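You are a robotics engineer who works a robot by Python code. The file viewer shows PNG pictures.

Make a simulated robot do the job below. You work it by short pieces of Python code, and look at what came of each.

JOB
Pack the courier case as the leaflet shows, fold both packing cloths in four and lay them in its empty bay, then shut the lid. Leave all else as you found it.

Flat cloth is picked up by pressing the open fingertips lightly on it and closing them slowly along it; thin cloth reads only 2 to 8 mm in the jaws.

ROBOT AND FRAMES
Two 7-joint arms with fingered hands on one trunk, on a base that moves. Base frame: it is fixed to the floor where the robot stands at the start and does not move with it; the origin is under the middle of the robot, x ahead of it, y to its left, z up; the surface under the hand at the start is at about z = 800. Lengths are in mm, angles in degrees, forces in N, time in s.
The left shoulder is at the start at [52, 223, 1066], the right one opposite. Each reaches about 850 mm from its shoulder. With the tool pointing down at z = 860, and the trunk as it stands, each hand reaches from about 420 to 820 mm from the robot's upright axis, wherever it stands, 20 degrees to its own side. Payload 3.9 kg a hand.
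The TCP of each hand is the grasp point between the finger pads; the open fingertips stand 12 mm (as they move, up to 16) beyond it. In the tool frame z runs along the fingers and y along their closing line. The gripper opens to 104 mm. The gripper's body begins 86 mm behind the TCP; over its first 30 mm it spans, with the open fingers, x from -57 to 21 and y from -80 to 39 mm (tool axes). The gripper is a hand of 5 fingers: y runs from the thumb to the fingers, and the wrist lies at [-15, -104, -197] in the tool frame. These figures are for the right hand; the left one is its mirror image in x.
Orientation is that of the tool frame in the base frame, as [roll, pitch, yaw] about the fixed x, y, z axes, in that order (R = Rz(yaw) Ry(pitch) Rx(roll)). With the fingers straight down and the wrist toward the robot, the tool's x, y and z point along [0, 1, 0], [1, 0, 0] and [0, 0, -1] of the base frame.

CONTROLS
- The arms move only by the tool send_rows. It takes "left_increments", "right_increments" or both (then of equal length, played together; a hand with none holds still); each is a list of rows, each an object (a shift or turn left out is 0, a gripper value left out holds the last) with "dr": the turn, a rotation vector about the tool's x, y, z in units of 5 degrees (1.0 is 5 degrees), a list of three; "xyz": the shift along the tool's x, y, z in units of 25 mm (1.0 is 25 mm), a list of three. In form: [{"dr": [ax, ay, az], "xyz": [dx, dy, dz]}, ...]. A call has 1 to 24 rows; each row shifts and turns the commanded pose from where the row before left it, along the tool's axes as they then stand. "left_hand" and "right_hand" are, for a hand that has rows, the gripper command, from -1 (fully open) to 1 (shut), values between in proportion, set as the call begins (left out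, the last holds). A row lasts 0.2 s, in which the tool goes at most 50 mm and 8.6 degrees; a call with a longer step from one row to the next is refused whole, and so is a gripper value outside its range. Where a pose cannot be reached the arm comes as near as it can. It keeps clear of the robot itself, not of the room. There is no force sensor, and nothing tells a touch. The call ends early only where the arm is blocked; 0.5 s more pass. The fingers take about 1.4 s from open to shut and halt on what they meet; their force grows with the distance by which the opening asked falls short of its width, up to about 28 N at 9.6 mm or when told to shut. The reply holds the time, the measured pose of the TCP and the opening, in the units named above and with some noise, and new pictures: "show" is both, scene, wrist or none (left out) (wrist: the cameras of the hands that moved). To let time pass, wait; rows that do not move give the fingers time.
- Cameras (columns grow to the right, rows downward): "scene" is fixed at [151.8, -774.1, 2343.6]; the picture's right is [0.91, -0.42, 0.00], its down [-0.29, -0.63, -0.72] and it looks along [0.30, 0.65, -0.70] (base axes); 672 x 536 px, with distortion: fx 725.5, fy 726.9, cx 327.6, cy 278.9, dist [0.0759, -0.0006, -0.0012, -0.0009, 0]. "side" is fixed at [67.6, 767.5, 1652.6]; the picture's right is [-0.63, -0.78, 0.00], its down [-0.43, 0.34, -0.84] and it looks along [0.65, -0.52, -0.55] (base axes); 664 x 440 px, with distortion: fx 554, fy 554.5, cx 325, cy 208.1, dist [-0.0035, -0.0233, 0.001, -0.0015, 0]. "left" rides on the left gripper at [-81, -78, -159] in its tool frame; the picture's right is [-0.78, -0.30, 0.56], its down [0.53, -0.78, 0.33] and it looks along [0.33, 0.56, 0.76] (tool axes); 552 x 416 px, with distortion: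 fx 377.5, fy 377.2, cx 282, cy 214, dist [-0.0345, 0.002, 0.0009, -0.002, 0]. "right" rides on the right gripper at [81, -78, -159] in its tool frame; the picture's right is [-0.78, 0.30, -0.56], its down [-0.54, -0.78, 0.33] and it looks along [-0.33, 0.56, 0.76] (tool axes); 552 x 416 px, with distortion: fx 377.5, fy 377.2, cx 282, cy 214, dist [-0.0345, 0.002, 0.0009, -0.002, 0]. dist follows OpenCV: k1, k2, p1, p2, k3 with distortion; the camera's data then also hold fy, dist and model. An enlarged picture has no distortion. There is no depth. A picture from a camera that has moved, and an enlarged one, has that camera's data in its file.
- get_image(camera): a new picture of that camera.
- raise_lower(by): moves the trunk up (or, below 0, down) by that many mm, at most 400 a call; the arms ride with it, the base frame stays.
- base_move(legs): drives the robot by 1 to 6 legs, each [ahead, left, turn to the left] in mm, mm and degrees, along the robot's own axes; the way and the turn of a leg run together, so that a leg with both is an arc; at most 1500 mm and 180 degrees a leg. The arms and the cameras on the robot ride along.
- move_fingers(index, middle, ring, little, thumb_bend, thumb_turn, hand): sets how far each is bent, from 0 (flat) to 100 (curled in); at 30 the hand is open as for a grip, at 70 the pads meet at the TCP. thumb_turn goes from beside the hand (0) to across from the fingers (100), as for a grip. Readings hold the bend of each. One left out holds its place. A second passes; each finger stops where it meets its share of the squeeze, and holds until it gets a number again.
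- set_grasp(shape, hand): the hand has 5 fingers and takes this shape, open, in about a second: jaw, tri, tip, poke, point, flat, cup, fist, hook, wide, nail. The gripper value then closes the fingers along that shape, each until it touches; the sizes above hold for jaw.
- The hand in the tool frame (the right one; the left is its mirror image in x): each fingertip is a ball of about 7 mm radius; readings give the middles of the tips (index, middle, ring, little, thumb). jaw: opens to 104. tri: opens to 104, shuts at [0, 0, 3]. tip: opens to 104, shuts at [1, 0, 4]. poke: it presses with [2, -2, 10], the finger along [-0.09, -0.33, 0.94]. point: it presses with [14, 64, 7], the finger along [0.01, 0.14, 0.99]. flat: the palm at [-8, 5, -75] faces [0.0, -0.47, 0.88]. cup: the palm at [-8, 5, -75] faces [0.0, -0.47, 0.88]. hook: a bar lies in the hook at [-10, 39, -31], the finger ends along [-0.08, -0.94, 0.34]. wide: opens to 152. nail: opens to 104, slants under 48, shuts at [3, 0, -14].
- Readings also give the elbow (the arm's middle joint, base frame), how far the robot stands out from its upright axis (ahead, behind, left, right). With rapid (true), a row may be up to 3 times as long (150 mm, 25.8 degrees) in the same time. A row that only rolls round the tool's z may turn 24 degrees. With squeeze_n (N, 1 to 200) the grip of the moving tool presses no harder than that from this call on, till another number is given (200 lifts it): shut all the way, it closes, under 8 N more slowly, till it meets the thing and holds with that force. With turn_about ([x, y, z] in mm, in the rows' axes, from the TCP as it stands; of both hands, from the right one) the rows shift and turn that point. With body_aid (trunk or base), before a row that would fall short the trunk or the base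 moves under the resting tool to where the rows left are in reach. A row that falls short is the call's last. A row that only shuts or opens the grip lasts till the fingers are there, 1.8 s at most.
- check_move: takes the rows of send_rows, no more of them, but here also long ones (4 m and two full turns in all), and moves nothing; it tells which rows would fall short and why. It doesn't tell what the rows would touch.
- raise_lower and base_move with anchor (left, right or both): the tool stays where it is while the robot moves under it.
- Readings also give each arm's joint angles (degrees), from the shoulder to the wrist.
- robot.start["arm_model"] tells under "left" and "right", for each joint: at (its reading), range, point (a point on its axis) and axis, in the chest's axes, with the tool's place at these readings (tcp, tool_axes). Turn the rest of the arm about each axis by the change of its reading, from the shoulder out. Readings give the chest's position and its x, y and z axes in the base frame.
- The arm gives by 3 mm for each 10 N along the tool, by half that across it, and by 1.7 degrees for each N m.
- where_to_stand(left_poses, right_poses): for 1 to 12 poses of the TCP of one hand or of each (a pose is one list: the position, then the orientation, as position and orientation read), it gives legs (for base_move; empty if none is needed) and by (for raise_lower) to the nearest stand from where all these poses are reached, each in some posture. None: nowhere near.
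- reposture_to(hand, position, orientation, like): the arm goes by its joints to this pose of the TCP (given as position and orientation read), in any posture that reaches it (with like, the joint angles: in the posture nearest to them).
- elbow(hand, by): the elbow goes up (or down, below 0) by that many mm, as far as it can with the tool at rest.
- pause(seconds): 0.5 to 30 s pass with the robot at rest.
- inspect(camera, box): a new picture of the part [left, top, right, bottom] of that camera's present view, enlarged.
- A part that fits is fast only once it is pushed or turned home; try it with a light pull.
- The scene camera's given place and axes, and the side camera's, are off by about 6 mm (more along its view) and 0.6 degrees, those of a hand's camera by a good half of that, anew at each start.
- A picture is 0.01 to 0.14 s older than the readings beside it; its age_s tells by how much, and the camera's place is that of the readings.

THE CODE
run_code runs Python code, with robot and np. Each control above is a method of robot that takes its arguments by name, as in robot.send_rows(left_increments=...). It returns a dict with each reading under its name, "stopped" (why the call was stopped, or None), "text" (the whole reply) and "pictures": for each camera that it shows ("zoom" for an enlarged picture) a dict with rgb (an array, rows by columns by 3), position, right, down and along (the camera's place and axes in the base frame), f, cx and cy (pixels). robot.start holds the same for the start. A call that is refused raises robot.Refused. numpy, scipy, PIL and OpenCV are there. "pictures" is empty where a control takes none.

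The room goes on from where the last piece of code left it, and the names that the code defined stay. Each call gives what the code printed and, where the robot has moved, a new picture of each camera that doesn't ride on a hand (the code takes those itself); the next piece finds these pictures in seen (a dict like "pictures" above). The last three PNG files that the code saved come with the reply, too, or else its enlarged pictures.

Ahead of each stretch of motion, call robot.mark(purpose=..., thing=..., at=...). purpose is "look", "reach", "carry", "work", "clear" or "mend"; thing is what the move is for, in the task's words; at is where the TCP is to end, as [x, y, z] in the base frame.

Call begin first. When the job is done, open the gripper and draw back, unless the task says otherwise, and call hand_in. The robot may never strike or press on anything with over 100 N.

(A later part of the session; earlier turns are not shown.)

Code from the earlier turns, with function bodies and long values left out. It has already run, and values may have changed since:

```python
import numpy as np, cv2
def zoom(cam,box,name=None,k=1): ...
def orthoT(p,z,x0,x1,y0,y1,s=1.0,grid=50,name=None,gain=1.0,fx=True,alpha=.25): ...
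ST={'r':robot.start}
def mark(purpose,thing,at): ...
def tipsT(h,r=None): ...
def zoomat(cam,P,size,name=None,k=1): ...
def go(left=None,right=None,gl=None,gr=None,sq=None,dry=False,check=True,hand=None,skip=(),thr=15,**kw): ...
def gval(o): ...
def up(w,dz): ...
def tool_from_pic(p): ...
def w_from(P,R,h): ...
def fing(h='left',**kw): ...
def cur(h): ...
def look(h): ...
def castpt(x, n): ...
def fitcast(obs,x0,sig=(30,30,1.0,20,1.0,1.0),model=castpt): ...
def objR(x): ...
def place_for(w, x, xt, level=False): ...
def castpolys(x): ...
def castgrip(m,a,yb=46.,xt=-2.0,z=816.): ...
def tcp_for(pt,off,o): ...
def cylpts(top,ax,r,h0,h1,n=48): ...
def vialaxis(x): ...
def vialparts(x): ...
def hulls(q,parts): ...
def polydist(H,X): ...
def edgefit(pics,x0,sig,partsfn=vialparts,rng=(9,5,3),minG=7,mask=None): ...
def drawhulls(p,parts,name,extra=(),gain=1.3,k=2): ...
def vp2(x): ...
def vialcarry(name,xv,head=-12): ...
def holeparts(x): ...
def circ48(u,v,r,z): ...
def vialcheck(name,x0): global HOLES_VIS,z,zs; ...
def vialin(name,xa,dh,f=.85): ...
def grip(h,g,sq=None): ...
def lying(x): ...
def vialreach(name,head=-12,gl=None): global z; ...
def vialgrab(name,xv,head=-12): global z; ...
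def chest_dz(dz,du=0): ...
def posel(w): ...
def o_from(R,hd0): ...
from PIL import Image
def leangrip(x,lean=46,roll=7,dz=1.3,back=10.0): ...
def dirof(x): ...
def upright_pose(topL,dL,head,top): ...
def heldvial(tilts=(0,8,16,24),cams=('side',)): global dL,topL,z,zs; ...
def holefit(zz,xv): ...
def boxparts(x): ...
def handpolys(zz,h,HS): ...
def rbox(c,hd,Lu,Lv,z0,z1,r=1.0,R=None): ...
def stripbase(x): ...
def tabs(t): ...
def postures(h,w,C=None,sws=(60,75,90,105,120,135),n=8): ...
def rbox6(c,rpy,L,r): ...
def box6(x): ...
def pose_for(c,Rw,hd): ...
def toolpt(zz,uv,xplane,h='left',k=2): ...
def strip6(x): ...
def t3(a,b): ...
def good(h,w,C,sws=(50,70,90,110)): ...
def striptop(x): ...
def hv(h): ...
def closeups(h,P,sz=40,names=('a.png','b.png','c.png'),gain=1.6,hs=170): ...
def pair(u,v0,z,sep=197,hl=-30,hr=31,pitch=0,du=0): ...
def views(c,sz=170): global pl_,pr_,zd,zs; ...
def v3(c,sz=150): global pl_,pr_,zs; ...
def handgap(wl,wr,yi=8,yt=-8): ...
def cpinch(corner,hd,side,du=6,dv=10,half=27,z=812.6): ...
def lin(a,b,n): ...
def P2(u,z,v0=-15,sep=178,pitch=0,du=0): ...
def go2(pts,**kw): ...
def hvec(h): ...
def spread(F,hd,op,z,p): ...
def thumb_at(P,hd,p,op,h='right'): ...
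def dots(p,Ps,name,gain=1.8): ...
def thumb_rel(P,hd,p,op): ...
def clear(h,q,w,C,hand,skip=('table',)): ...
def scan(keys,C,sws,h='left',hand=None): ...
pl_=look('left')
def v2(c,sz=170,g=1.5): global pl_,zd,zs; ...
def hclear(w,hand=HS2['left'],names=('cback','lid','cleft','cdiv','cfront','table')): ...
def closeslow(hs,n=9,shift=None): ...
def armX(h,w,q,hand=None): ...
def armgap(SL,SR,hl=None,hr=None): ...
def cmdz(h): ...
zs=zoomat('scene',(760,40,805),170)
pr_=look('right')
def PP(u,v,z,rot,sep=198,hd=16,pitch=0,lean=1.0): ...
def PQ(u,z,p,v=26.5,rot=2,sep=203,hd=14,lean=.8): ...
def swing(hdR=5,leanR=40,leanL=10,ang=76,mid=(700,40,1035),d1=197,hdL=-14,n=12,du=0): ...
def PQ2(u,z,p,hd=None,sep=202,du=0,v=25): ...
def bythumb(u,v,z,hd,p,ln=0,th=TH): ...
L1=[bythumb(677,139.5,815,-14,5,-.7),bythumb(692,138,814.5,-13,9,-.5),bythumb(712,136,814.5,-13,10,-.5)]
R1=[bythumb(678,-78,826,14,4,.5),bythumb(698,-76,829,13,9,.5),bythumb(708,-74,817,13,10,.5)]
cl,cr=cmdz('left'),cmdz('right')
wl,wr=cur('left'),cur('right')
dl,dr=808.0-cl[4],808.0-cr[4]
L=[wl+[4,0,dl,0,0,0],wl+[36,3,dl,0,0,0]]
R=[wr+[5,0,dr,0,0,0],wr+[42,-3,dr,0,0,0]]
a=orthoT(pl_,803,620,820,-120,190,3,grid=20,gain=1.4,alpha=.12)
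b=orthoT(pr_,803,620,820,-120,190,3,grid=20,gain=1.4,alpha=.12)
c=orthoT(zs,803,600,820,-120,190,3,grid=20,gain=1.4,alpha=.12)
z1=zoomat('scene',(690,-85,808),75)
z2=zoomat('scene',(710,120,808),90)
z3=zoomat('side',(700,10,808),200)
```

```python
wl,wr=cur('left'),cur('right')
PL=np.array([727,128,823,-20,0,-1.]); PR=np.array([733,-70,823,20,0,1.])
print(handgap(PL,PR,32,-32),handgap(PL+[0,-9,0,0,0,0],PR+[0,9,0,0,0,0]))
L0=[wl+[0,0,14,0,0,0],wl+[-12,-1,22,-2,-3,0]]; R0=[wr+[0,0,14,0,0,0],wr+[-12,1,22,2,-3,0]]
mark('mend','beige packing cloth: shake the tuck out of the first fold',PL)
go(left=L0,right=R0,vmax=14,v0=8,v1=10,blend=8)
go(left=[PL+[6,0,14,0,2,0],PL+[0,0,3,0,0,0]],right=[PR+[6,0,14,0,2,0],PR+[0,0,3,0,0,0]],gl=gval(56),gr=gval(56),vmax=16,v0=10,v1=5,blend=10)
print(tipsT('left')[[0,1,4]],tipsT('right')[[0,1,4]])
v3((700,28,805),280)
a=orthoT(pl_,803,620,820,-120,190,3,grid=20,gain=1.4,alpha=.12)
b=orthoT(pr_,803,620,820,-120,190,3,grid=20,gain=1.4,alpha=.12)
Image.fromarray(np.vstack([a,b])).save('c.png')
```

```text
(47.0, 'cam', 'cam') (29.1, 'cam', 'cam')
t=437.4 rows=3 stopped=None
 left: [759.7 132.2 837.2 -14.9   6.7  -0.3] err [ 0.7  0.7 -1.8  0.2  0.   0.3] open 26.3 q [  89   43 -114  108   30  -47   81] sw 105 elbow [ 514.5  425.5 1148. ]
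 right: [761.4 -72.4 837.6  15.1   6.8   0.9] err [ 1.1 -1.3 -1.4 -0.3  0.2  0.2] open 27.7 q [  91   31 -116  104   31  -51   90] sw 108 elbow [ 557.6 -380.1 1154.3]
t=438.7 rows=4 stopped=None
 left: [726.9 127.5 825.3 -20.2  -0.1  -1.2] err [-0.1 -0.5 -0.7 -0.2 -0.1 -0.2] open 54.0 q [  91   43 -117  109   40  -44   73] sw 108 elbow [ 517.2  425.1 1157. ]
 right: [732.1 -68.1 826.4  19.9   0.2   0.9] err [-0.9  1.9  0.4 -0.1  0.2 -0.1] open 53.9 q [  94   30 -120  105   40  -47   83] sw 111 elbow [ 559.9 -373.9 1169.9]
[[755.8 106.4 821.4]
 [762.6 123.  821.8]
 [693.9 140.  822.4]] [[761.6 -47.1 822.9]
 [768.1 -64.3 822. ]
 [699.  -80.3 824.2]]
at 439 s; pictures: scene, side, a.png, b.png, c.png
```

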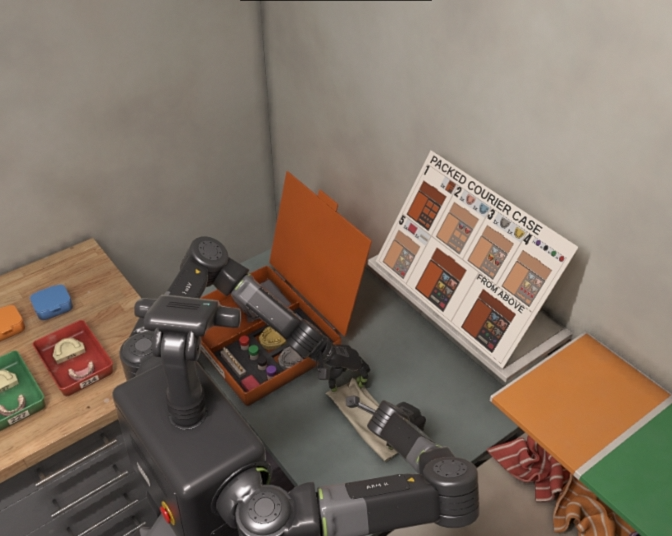

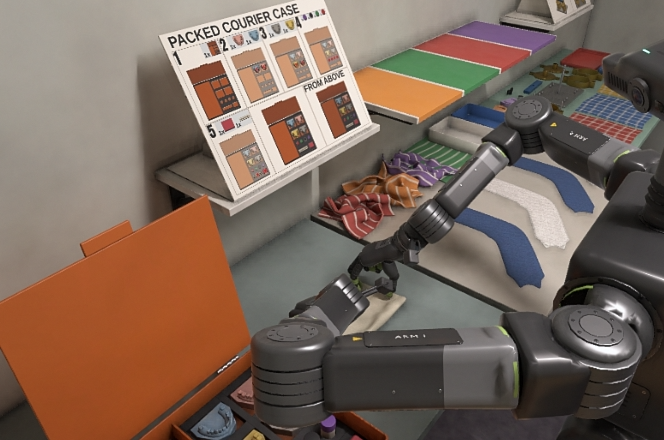

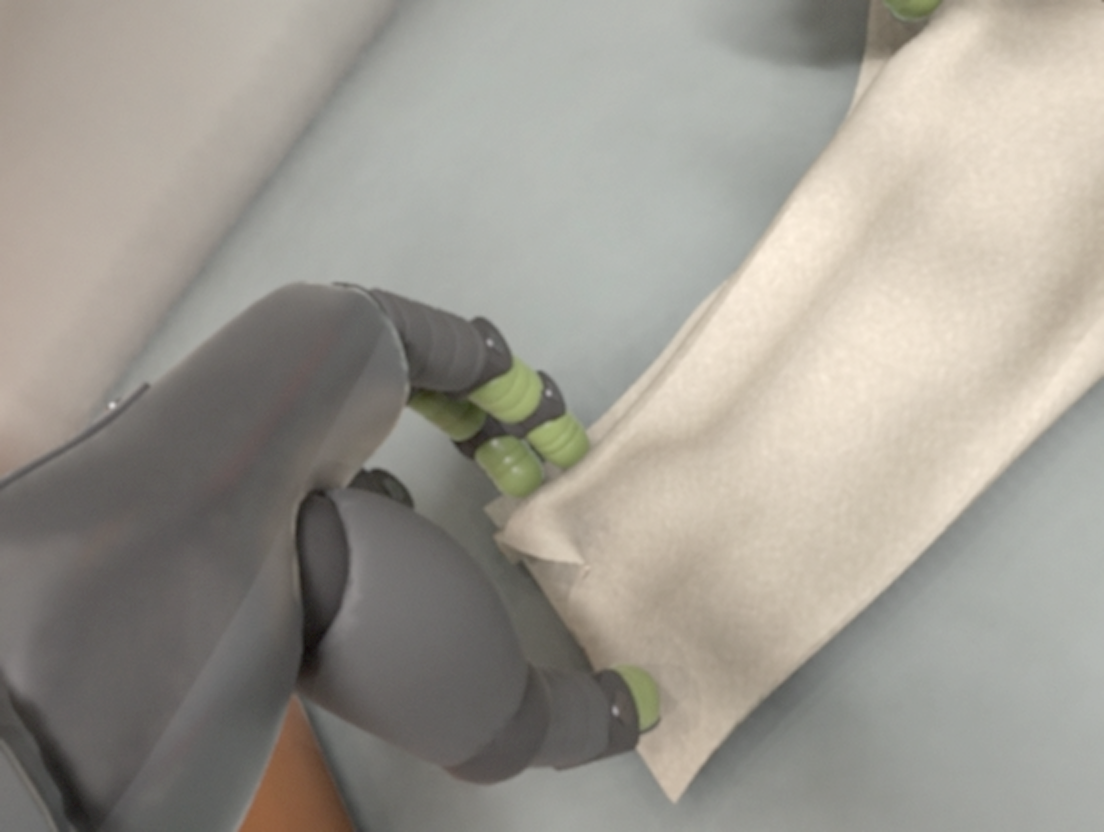

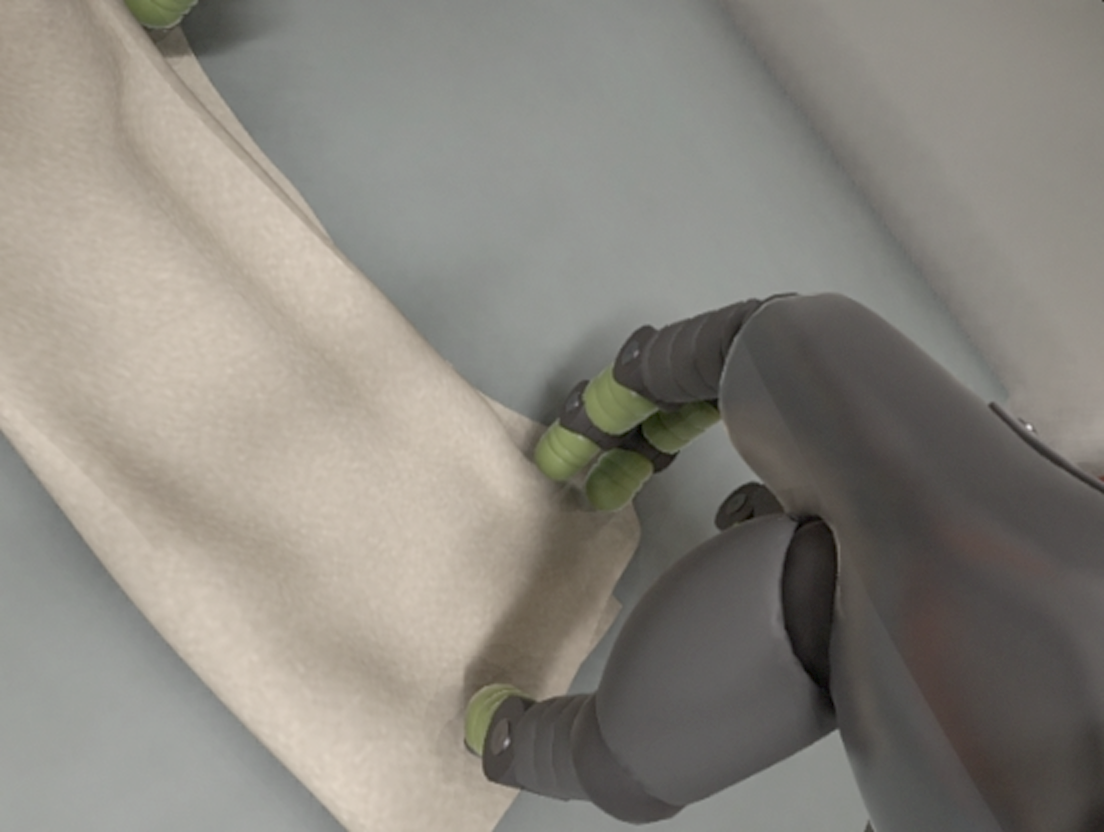

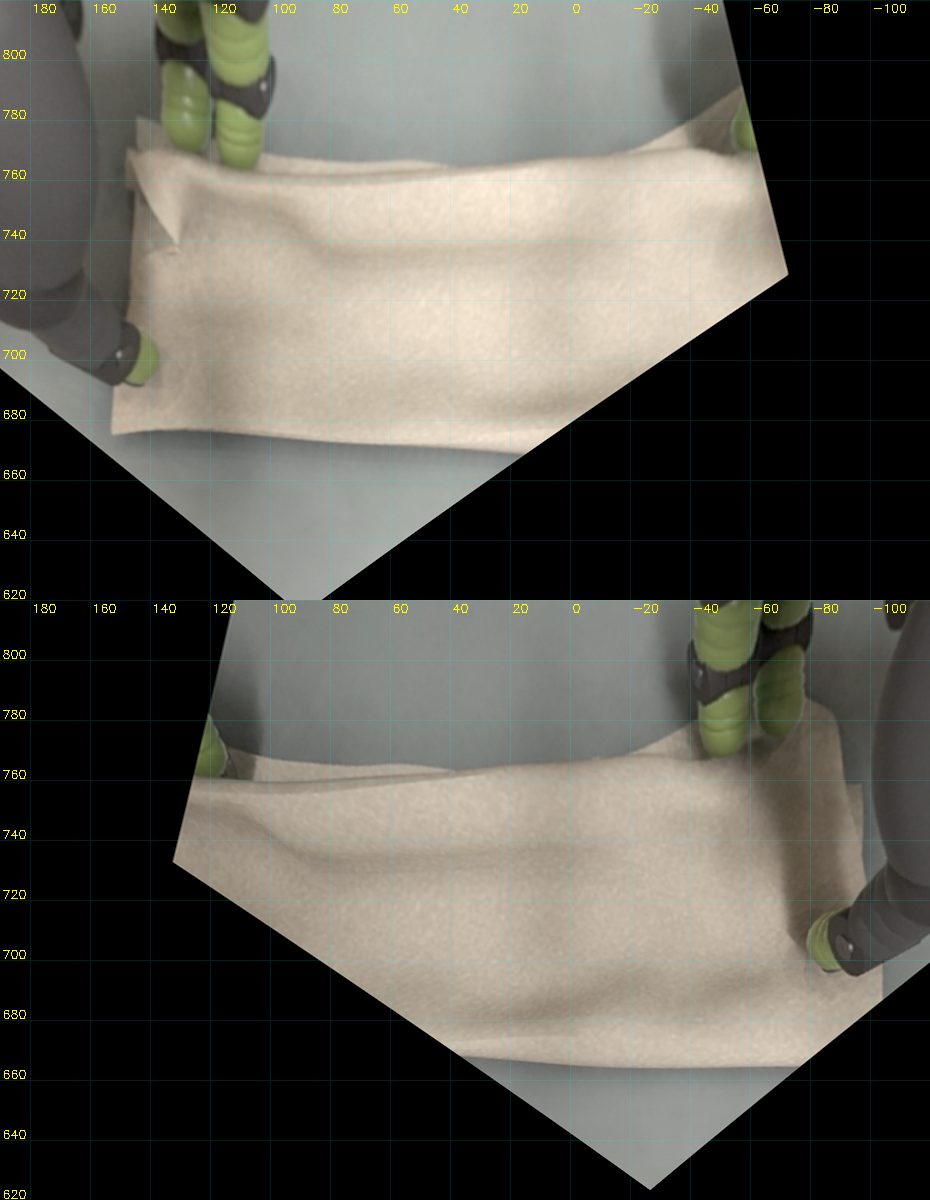

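```python
z1=zoomat('scene',(690,-85,808),60); drawhulls(z1,[],'a.png',gain=1.7)
z2=zoom('right',[215,170,345,330]); drawhulls(z2,[],'b.png',gain=2.0)
z3=zoom('left',[220,190,360,320]); drawhulls(z3,[],'c.png',gain=1.7)
```

```text
at 439 s; pictures: a.png, b.png, c.png
```

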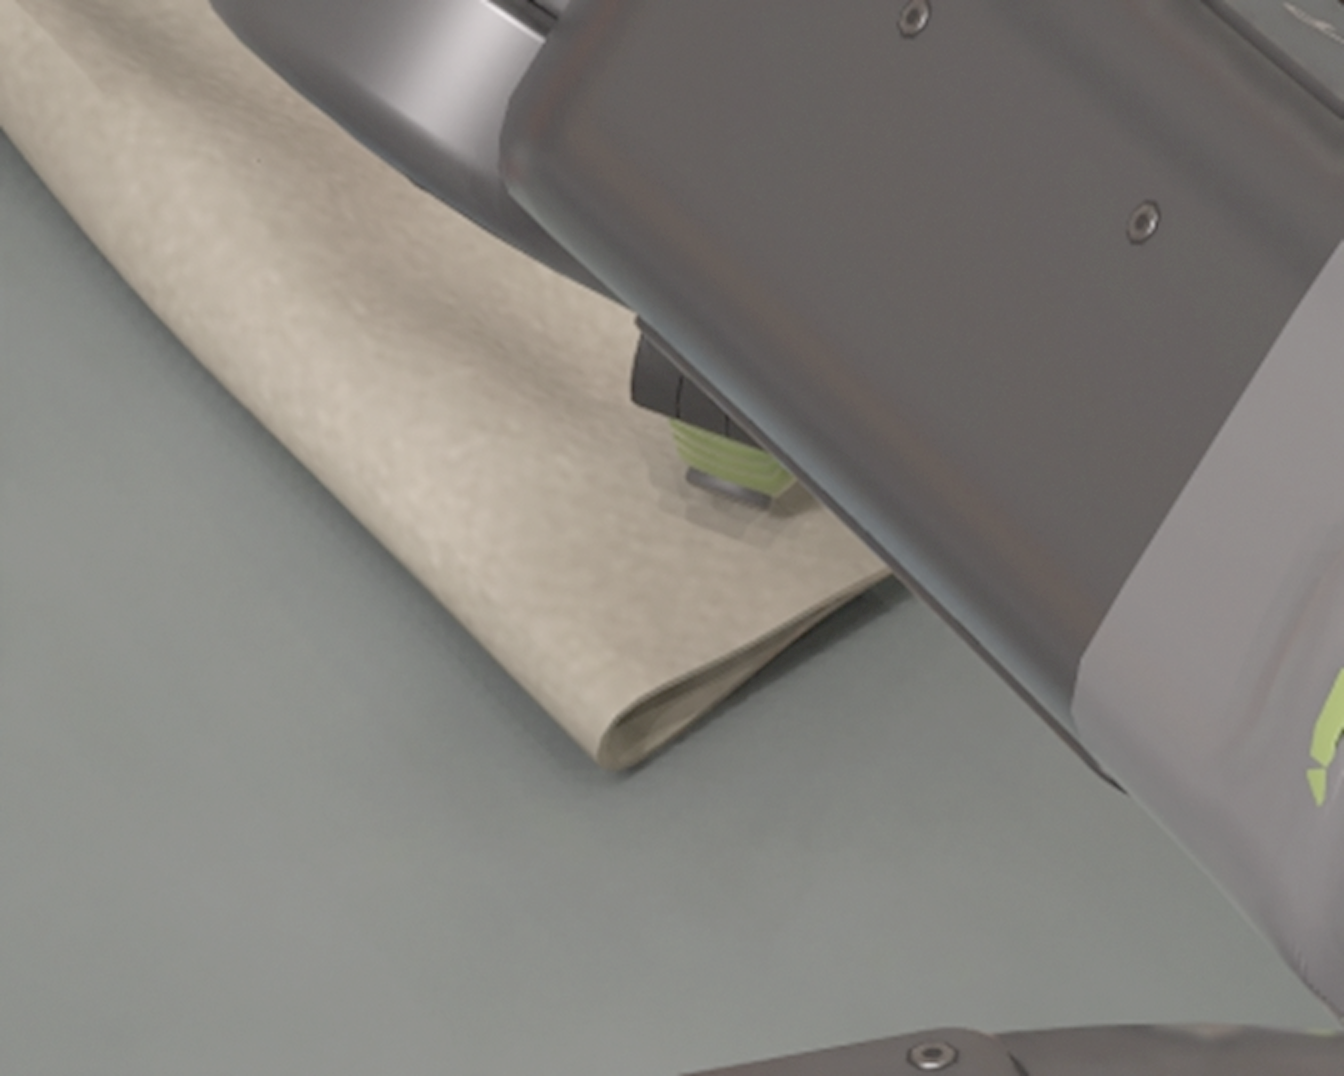

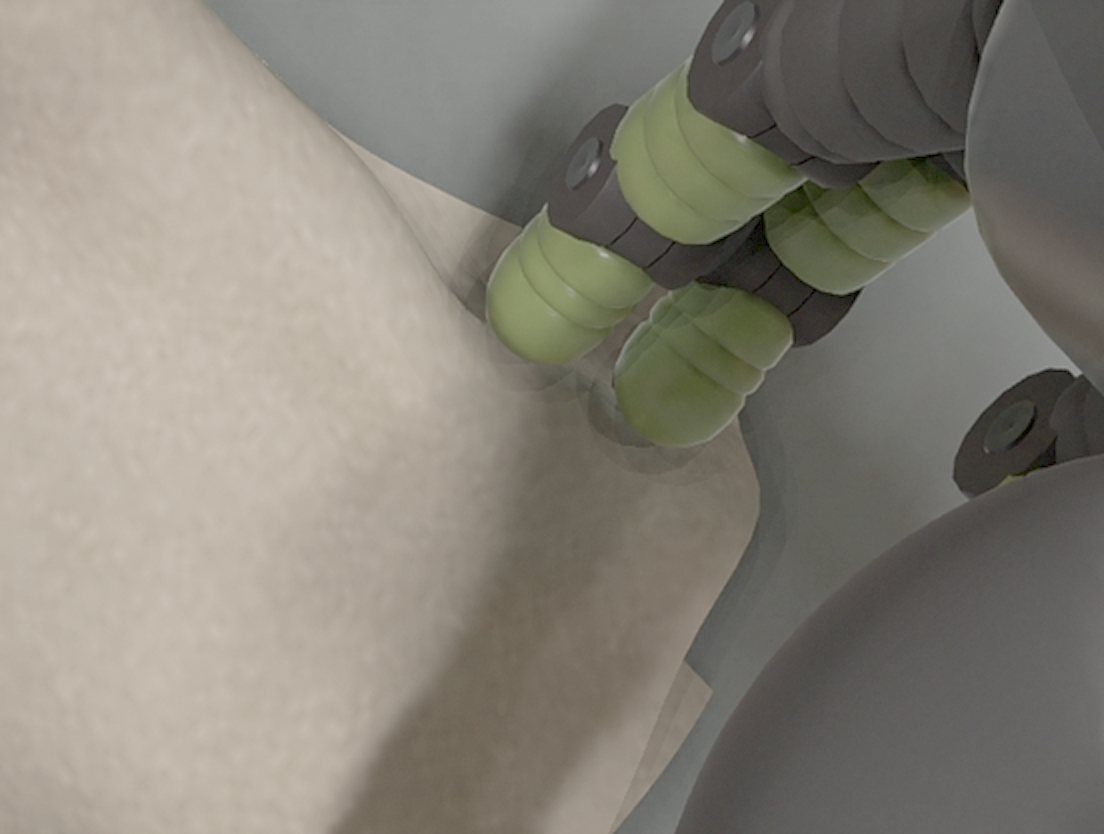

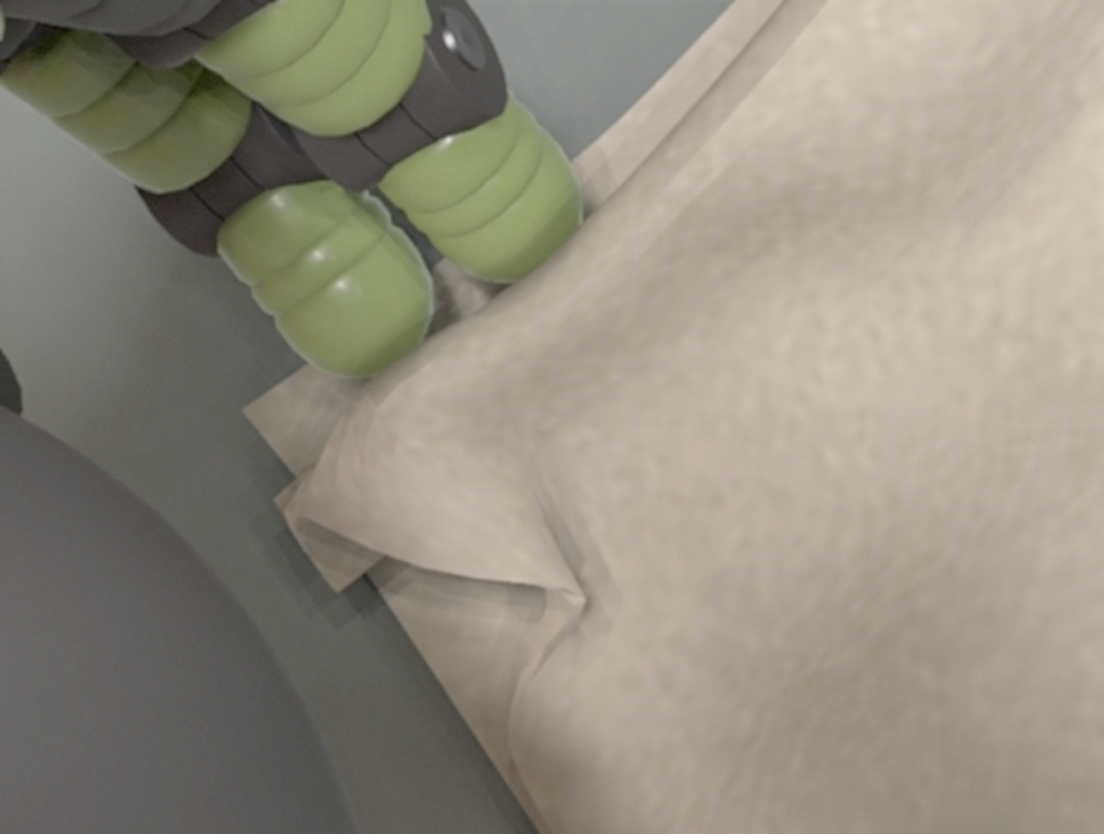

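```python
TH2=np.array([0,-35.5,2.5])
print(np.array(ST['r']['left_fingertips'])[4],np.array(ST['r']['right_fingertips'])[4])
L2=[bythumb(697,124,827,-20,10,-1,TH2),bythumb(695,116,815,-20,14,-1,TH2),bythumb(680,116,814.5,-20,14,-1,TH2)]
R2=[bythumb(700,-72,825,20,10,1,TH2),bythumb(696,-66,814.5,20,14,1,TH2),bythumb(662,-66,814,20,14,1,TH2)]
for a,b in zip(L2,R2): print(a,b,handgap(a,b,35,-35))
go(left=L2,right=R2,dry=True,skip=('beige_cloth','table'),vmax=9,v0=7,v1=4,blend=4)
```

```text
[  0.4 -35.3   3. ] [ -0.2 -35.3   2.1]
[729.5 112.3 835.6 -20.   10.   -1. ] [732.5 -60.3 833.6  20.   10.    1. ] (40.4, 'cam', 'cam')
[726.9 104.6 826.  -20.   14.   -1. ] [727.9 -54.6 825.5  20.   14.    1. ] (33.8, 'cam', 'cam')
[711.9 104.6 825.5 -20.   14.   -1. ] [693.9 -54.6 825.   20.   14.    1. ] (35.6, 'cam', 'cam')
left n=13 margin(27, 'j4', 13) fails[] q_end [  86   44 -120  117    8  -50   96] {}
right n=13 margin(22, 'j3', 13) fails[] q_end [  90   30 -125  118   10  -60  107] {}
every row is in reach
left fingertips at the last pose, as now bent (base frame): [[707.0, 237.0, 830.0], [710.0, 254.0, 830.0], [657.0, 280.0, 878.0], [657.0, 292.0, 883.0], [641.0, 256.0, 814.0]]
right fingertips at the last pose, as now bent (base frame): [[716.0, 117.0, 830.0], [726.0, 101.0, 830.0], [688.0, 58.0, 876.0], [692.0, 47.0, 883.0], [663.0, 73.0, 814.0]]
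at 439 s; pictures: scene, side
```

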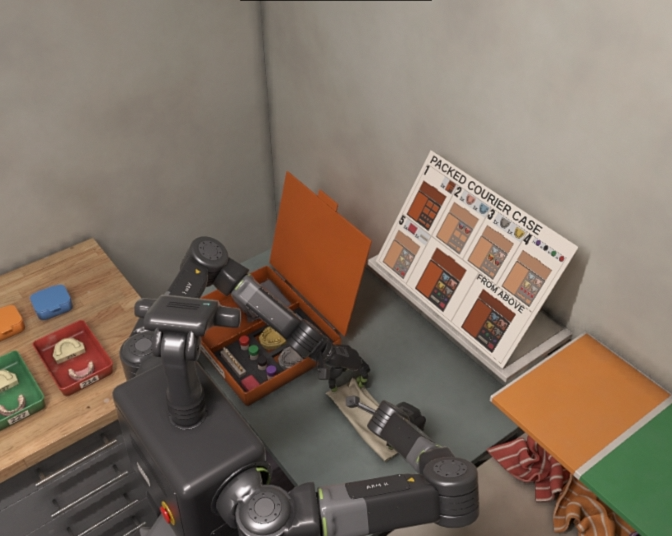

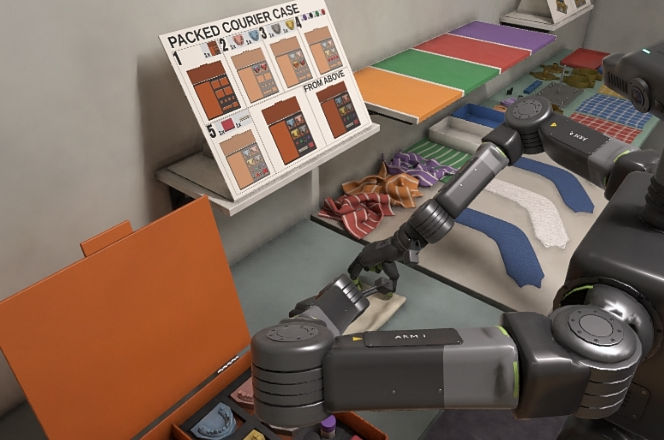

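```python
L2=[bythumb(696,134,829,-20,4,-1,TH2),bythumb(697,119,826,-20,11,-1,TH2)]+L2[1:]
R2=[bythumb(700,-77,828,20,4,1,TH2),bythumb(699,-68,823,20,11,1,TH2)]+R2[1:]
mark('mend','beige packing cloth: even out the first fold',R2[-1])
go(left=L2,right=R2,vmax=11,v0=8,v1=4,blend=4)
print(tipsT('left')[[0,1,4]],tipsT('right')[[0,1,4]],cmdz('left'),cmdz('right'))
v3((700,28,805),200)
a=orthoT(pl_,803,620,820,-120,190,3,grid=20,gain=1.4,alpha=.12)
b=orthoT(pr_,803,620,820,-120,190,3,grid=20,gain=1.4,alpha=.12)
Image.fromarray(np.vstack([a,b])).save('a.png')
```

```text
t=441.5 rows=11 stopped=None
 left: [711.9 106.3 825.1 -20.   13.8  -1.1] err [-0.   1.7 -0.4  0.  -0.2 -0.1] open 54.3 q [  80   46 -111  117   10  -51   89] sw 101 elbow [ 496.8  436.8 1114.1]
 right: [694.7 -56.2 826.2  20.3  13.7   1. ] err [ 0.8 -1.6  1.2  0.3 -0.3  0. ] open 53.9 q [  83   34 -116  118   10  -60   98] sw 103 elbow [ 543.  -396.9 1120.6]
[[740.9  85.5 829.6]
 [747.5 102.2 830.1]
 [680.4 118.  813.8]] [[724.  -35.1 830.9]
 [730.7 -52.2 830.1]
 [663.  -67.9 815.8]] [830.2 829.8 877.6 883.  814. ] [829.8 829.6 876.4 882.6 813.6]
at 442 s; pictures: scene, side, b.png, c.png, a.png
```

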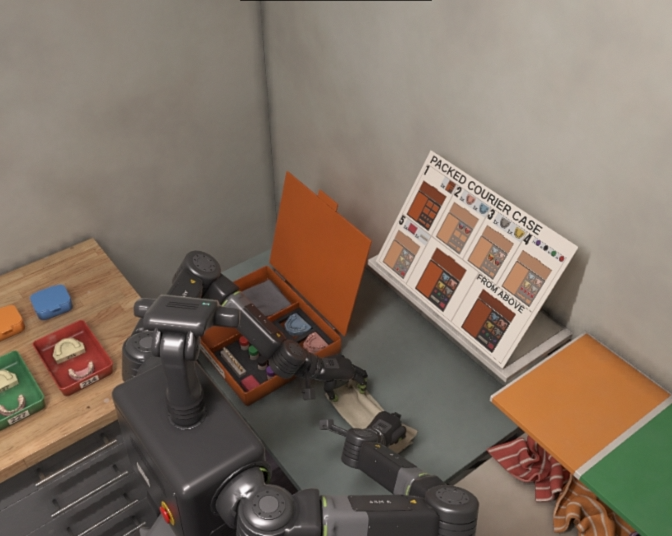

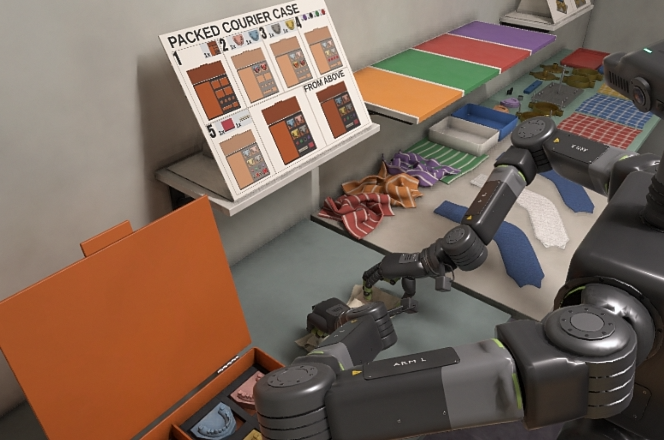

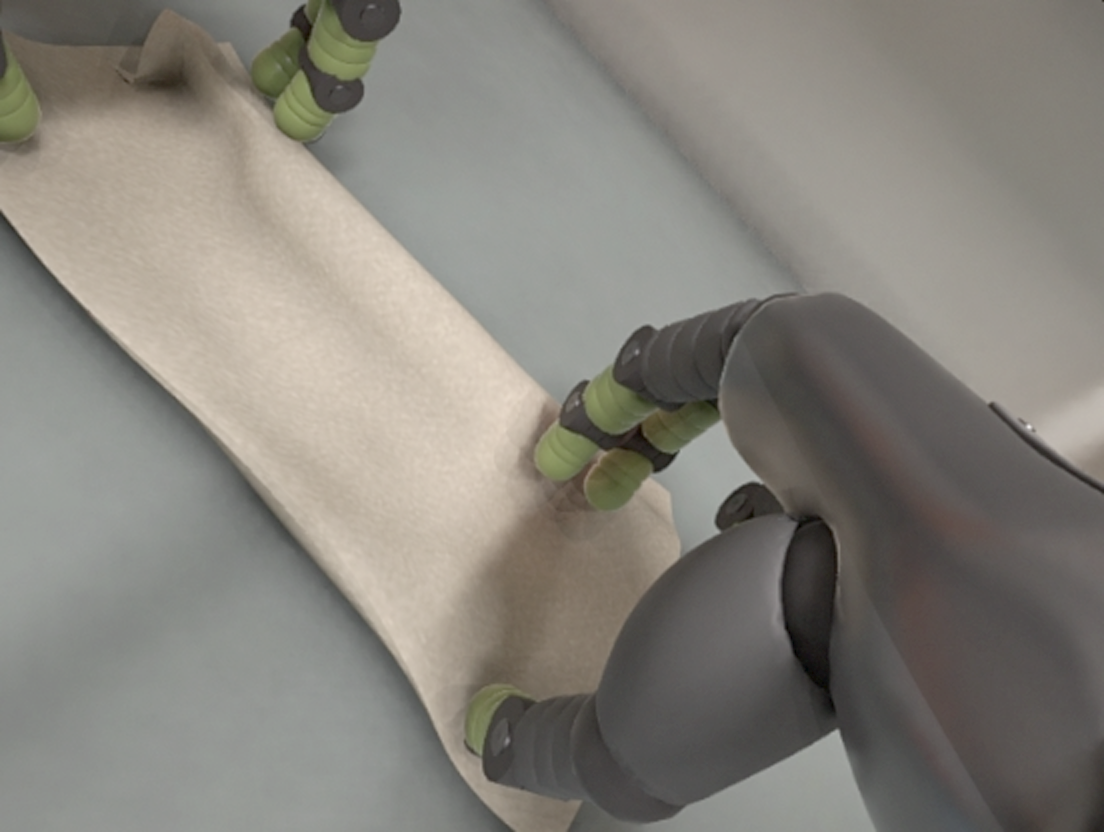

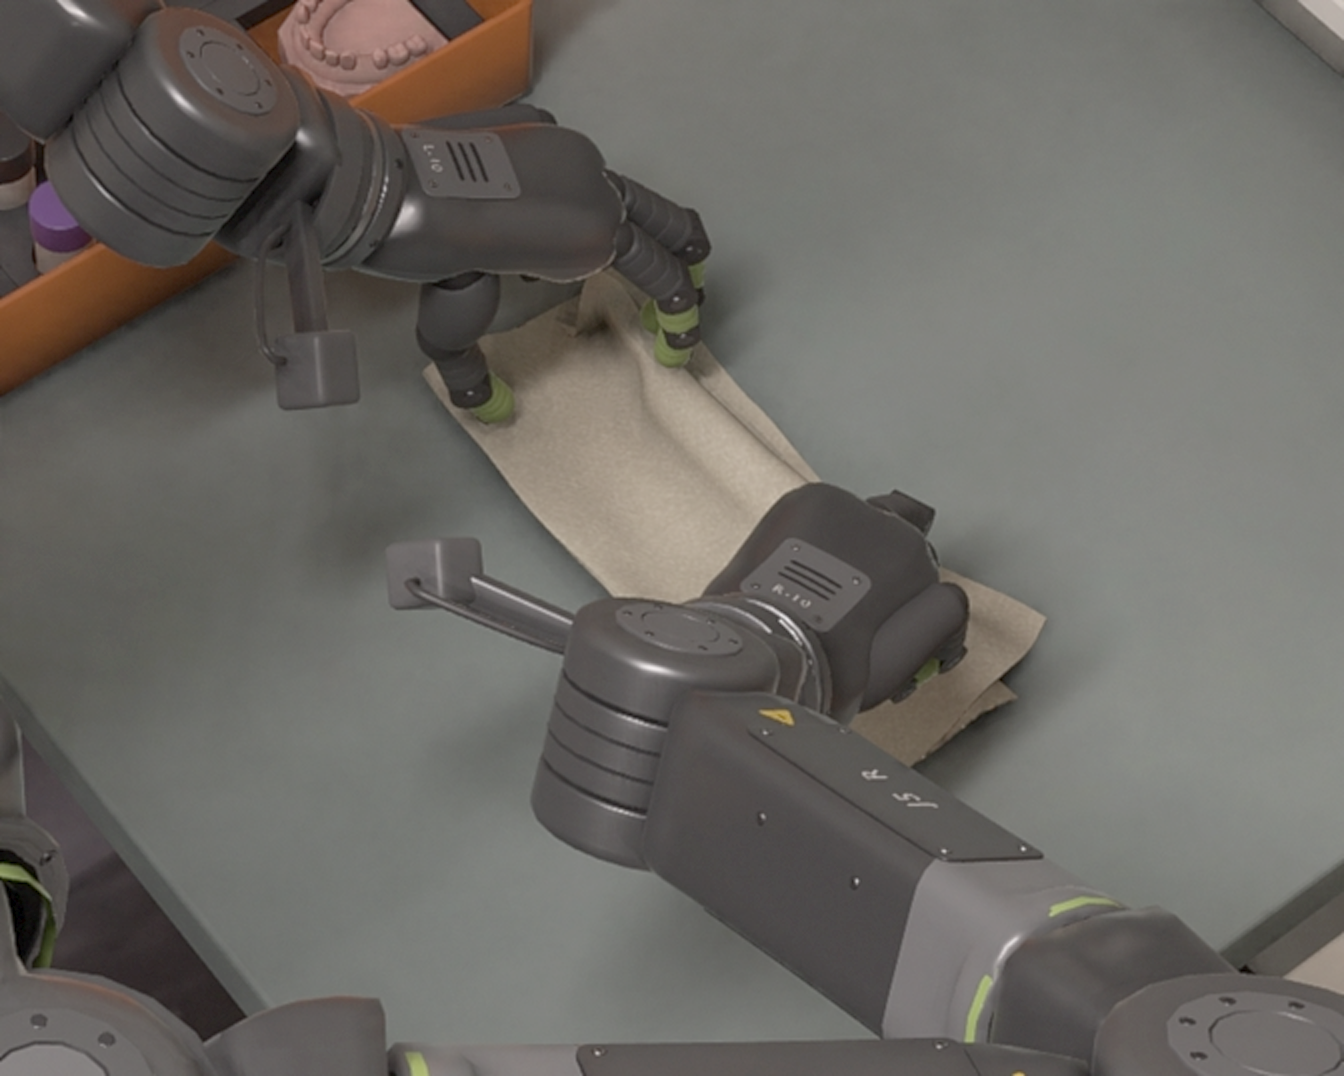

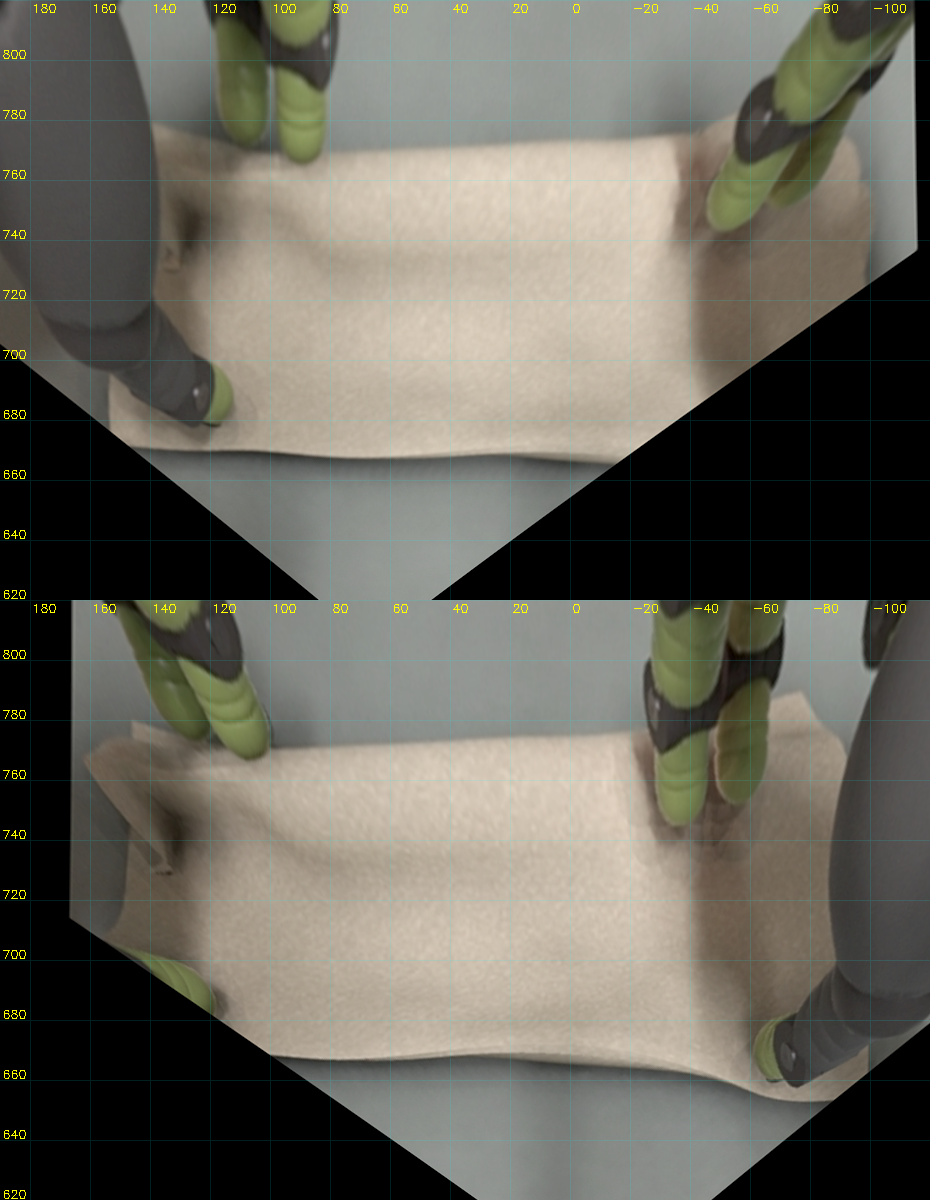

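```python
FL=np.array([1.5,35.5,3.]); FR=np.array([-1.5,35.5,3.])
print(np.array(ST['r']['left_fingertips'])[:2],np.array(ST['r']['right_fingertips'])[:2])
L3=[bythumb(736,93,837,-21,10,-1,FL),bythumb(706,90,826,-26,0,-1,FL),bythumb(699,88,813.6,-27,-1,-1,FL),bythumb(671,88,813.3,-27,-1,-1,FL)]
R3=[bythumb(723,-41,837,21,10,1,FR),bythumb(707,-28,826,26,0,1,FR),bythumb(702,-25,813.6,27,-1,1,FR),bythumb(659,-25,813.3,27,-1,1,FR)]
for a,b in zip(L3,R3): print(a,b,handgap(a,b,35,-35))
go(left=L3,right=R3,dry=True,skip=('beige_cloth','table'),vmax=14,v0=8,v1=4,blend=4)
```

```text
[[-9.7 34.4  4. ]
 [ 8.2 35.1  3.3]] [[ 9.7 34.9  3.8]
 [-8.7 35.1  4.4]]
[702.3 104.3 833.8 -21.   10.   -1. ] [689.3 -52.3 833.8  21.   10.    1. ] (30.0, 'cam', 'cam')
[673.5 104.3 829.  -26.    0.   -1. ] [674.5 -42.3 829.   26.    0.    1. ] (18.7, 'cam', 'cam')
[666.8 102.8 817.2 -27.   -1.   -1. ] [669.8 -39.8 817.2  27.   -1.    1. ] (16.2, 'cam', 'cam')
[638.8 102.8 816.9 -27.   -1.   -1. ] [626.8 -39.8 816.9  27.   -1.    1. ] (17.1, 'cam', 'cam')
left n=11 margin(21, 'j4', 11) fails[] q_end [  83   47 -112  123   31  -52   73] {}
right n=11 margin(23, 'j4', 11) fails[] q_end [  86   30 -116  121   30  -60   87] {}
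every row is in reach
left fingertips at the last pose, as now bent (base frame): [[635.0, 215.0, 812.0], [639.0, 232.0, 812.0], [604.0, 259.0, 872.0], [606.0, 271.0, 878.0], [569.0, 242.0, 814.0]]
right fingertips at the last pose, as now bent (base frame): [[643.0, 121.0, 813.0], [655.0, 107.0, 812.0], [633.0, 68.0, 872.0], [639.0, 58.0, 878.0], [595.0, 70.0, 814.0]]
at 442 s; pictures: scene, side
```

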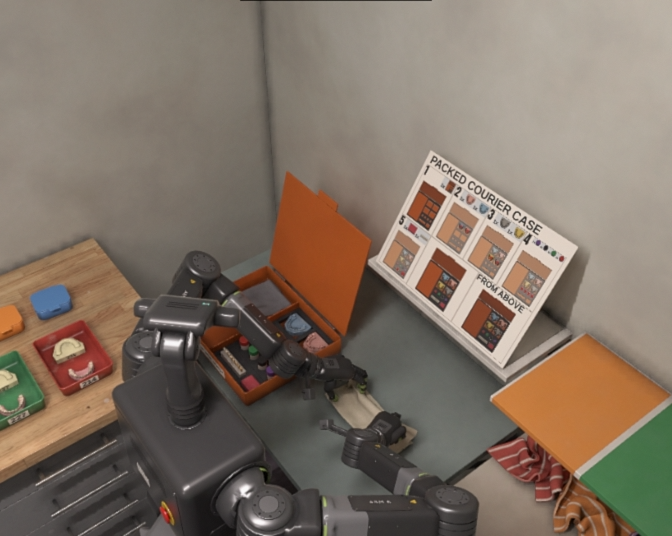

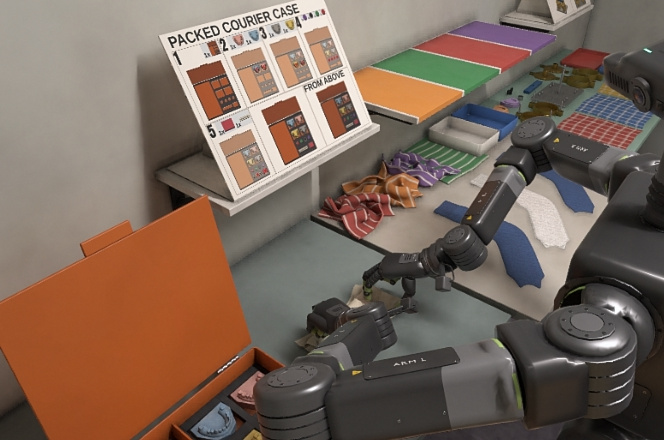

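```python
L3=[bythumb(736,94,837,-21,10,-1,FL),bythumb(706,94,826,-26,0,-1,FL),bythumb(699,93,814.1,-27,-1,-1,FL),bythumb(673,93,813.8,-27,-1,-1,FL)]
R3=[bythumb(723,-43,837,21,10,1,FR),bythumb(707,-34,826,26,0,1,FR),bythumb(702,-32,814.0,27,-1,1,FR),bythumb(664,-32,813.7,27,-1,1,FR)]
mark('mend','beige packing cloth: even out the first fold',R3[-1])
go(left=L3,right=R3,vmax=14,v0=8,v1=4,blend=4)
print(tipsT('left')[[0,1,4]],tipsT('right')[[0,1,4]],cmdz('left'),cmdz('right'))
v3((700,28,805),200)
a=orthoT(pl_,803,620,820,-120,190,3,grid=20,gain=1.4,alpha=.12)
b=orthoT(zs,803,620,820,-120,190,3,grid=20,gain=1.4,alpha=.12)
Image.fromarray(np.vstack([a,b])).save('a.png')
```

```text
t=444.2 rows=10 stopped=None
 left: [640.5 107.5 816.6 -26.9  -0.8  -0.6] err [-0.2 -0.3 -0.8  0.1  0.2  0.4] open 54.3 q [  88   46 -118  124   30  -51   77] sw 105 elbow [ 504.4  438.8 1142.8]
 right: [631.5 -46.4 817.6  27.   -0.6   0.8] err [-0.3  0.4  0.3 -0.   0.4 -0.2] open 53.9 q [  89   31 -120  121   30  -57   90] sw 107 elbow [ 558.4 -381.8 1152.4]
[[666.8  83.2 812.2]
 [675.5  98.9 812.7]
 [609.2 123.8 814.1]] [[658.1 -21.9 813.6]
 [666.6 -38.2 812.7]
 [600.1 -62.6 815.9]] [812.4 812.2 872.6 878.6 814.4] [813.2 812.8 872.  878.8 814.8]
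at 444 s; pictures: scene, side, b.png, c.png, a.png
```

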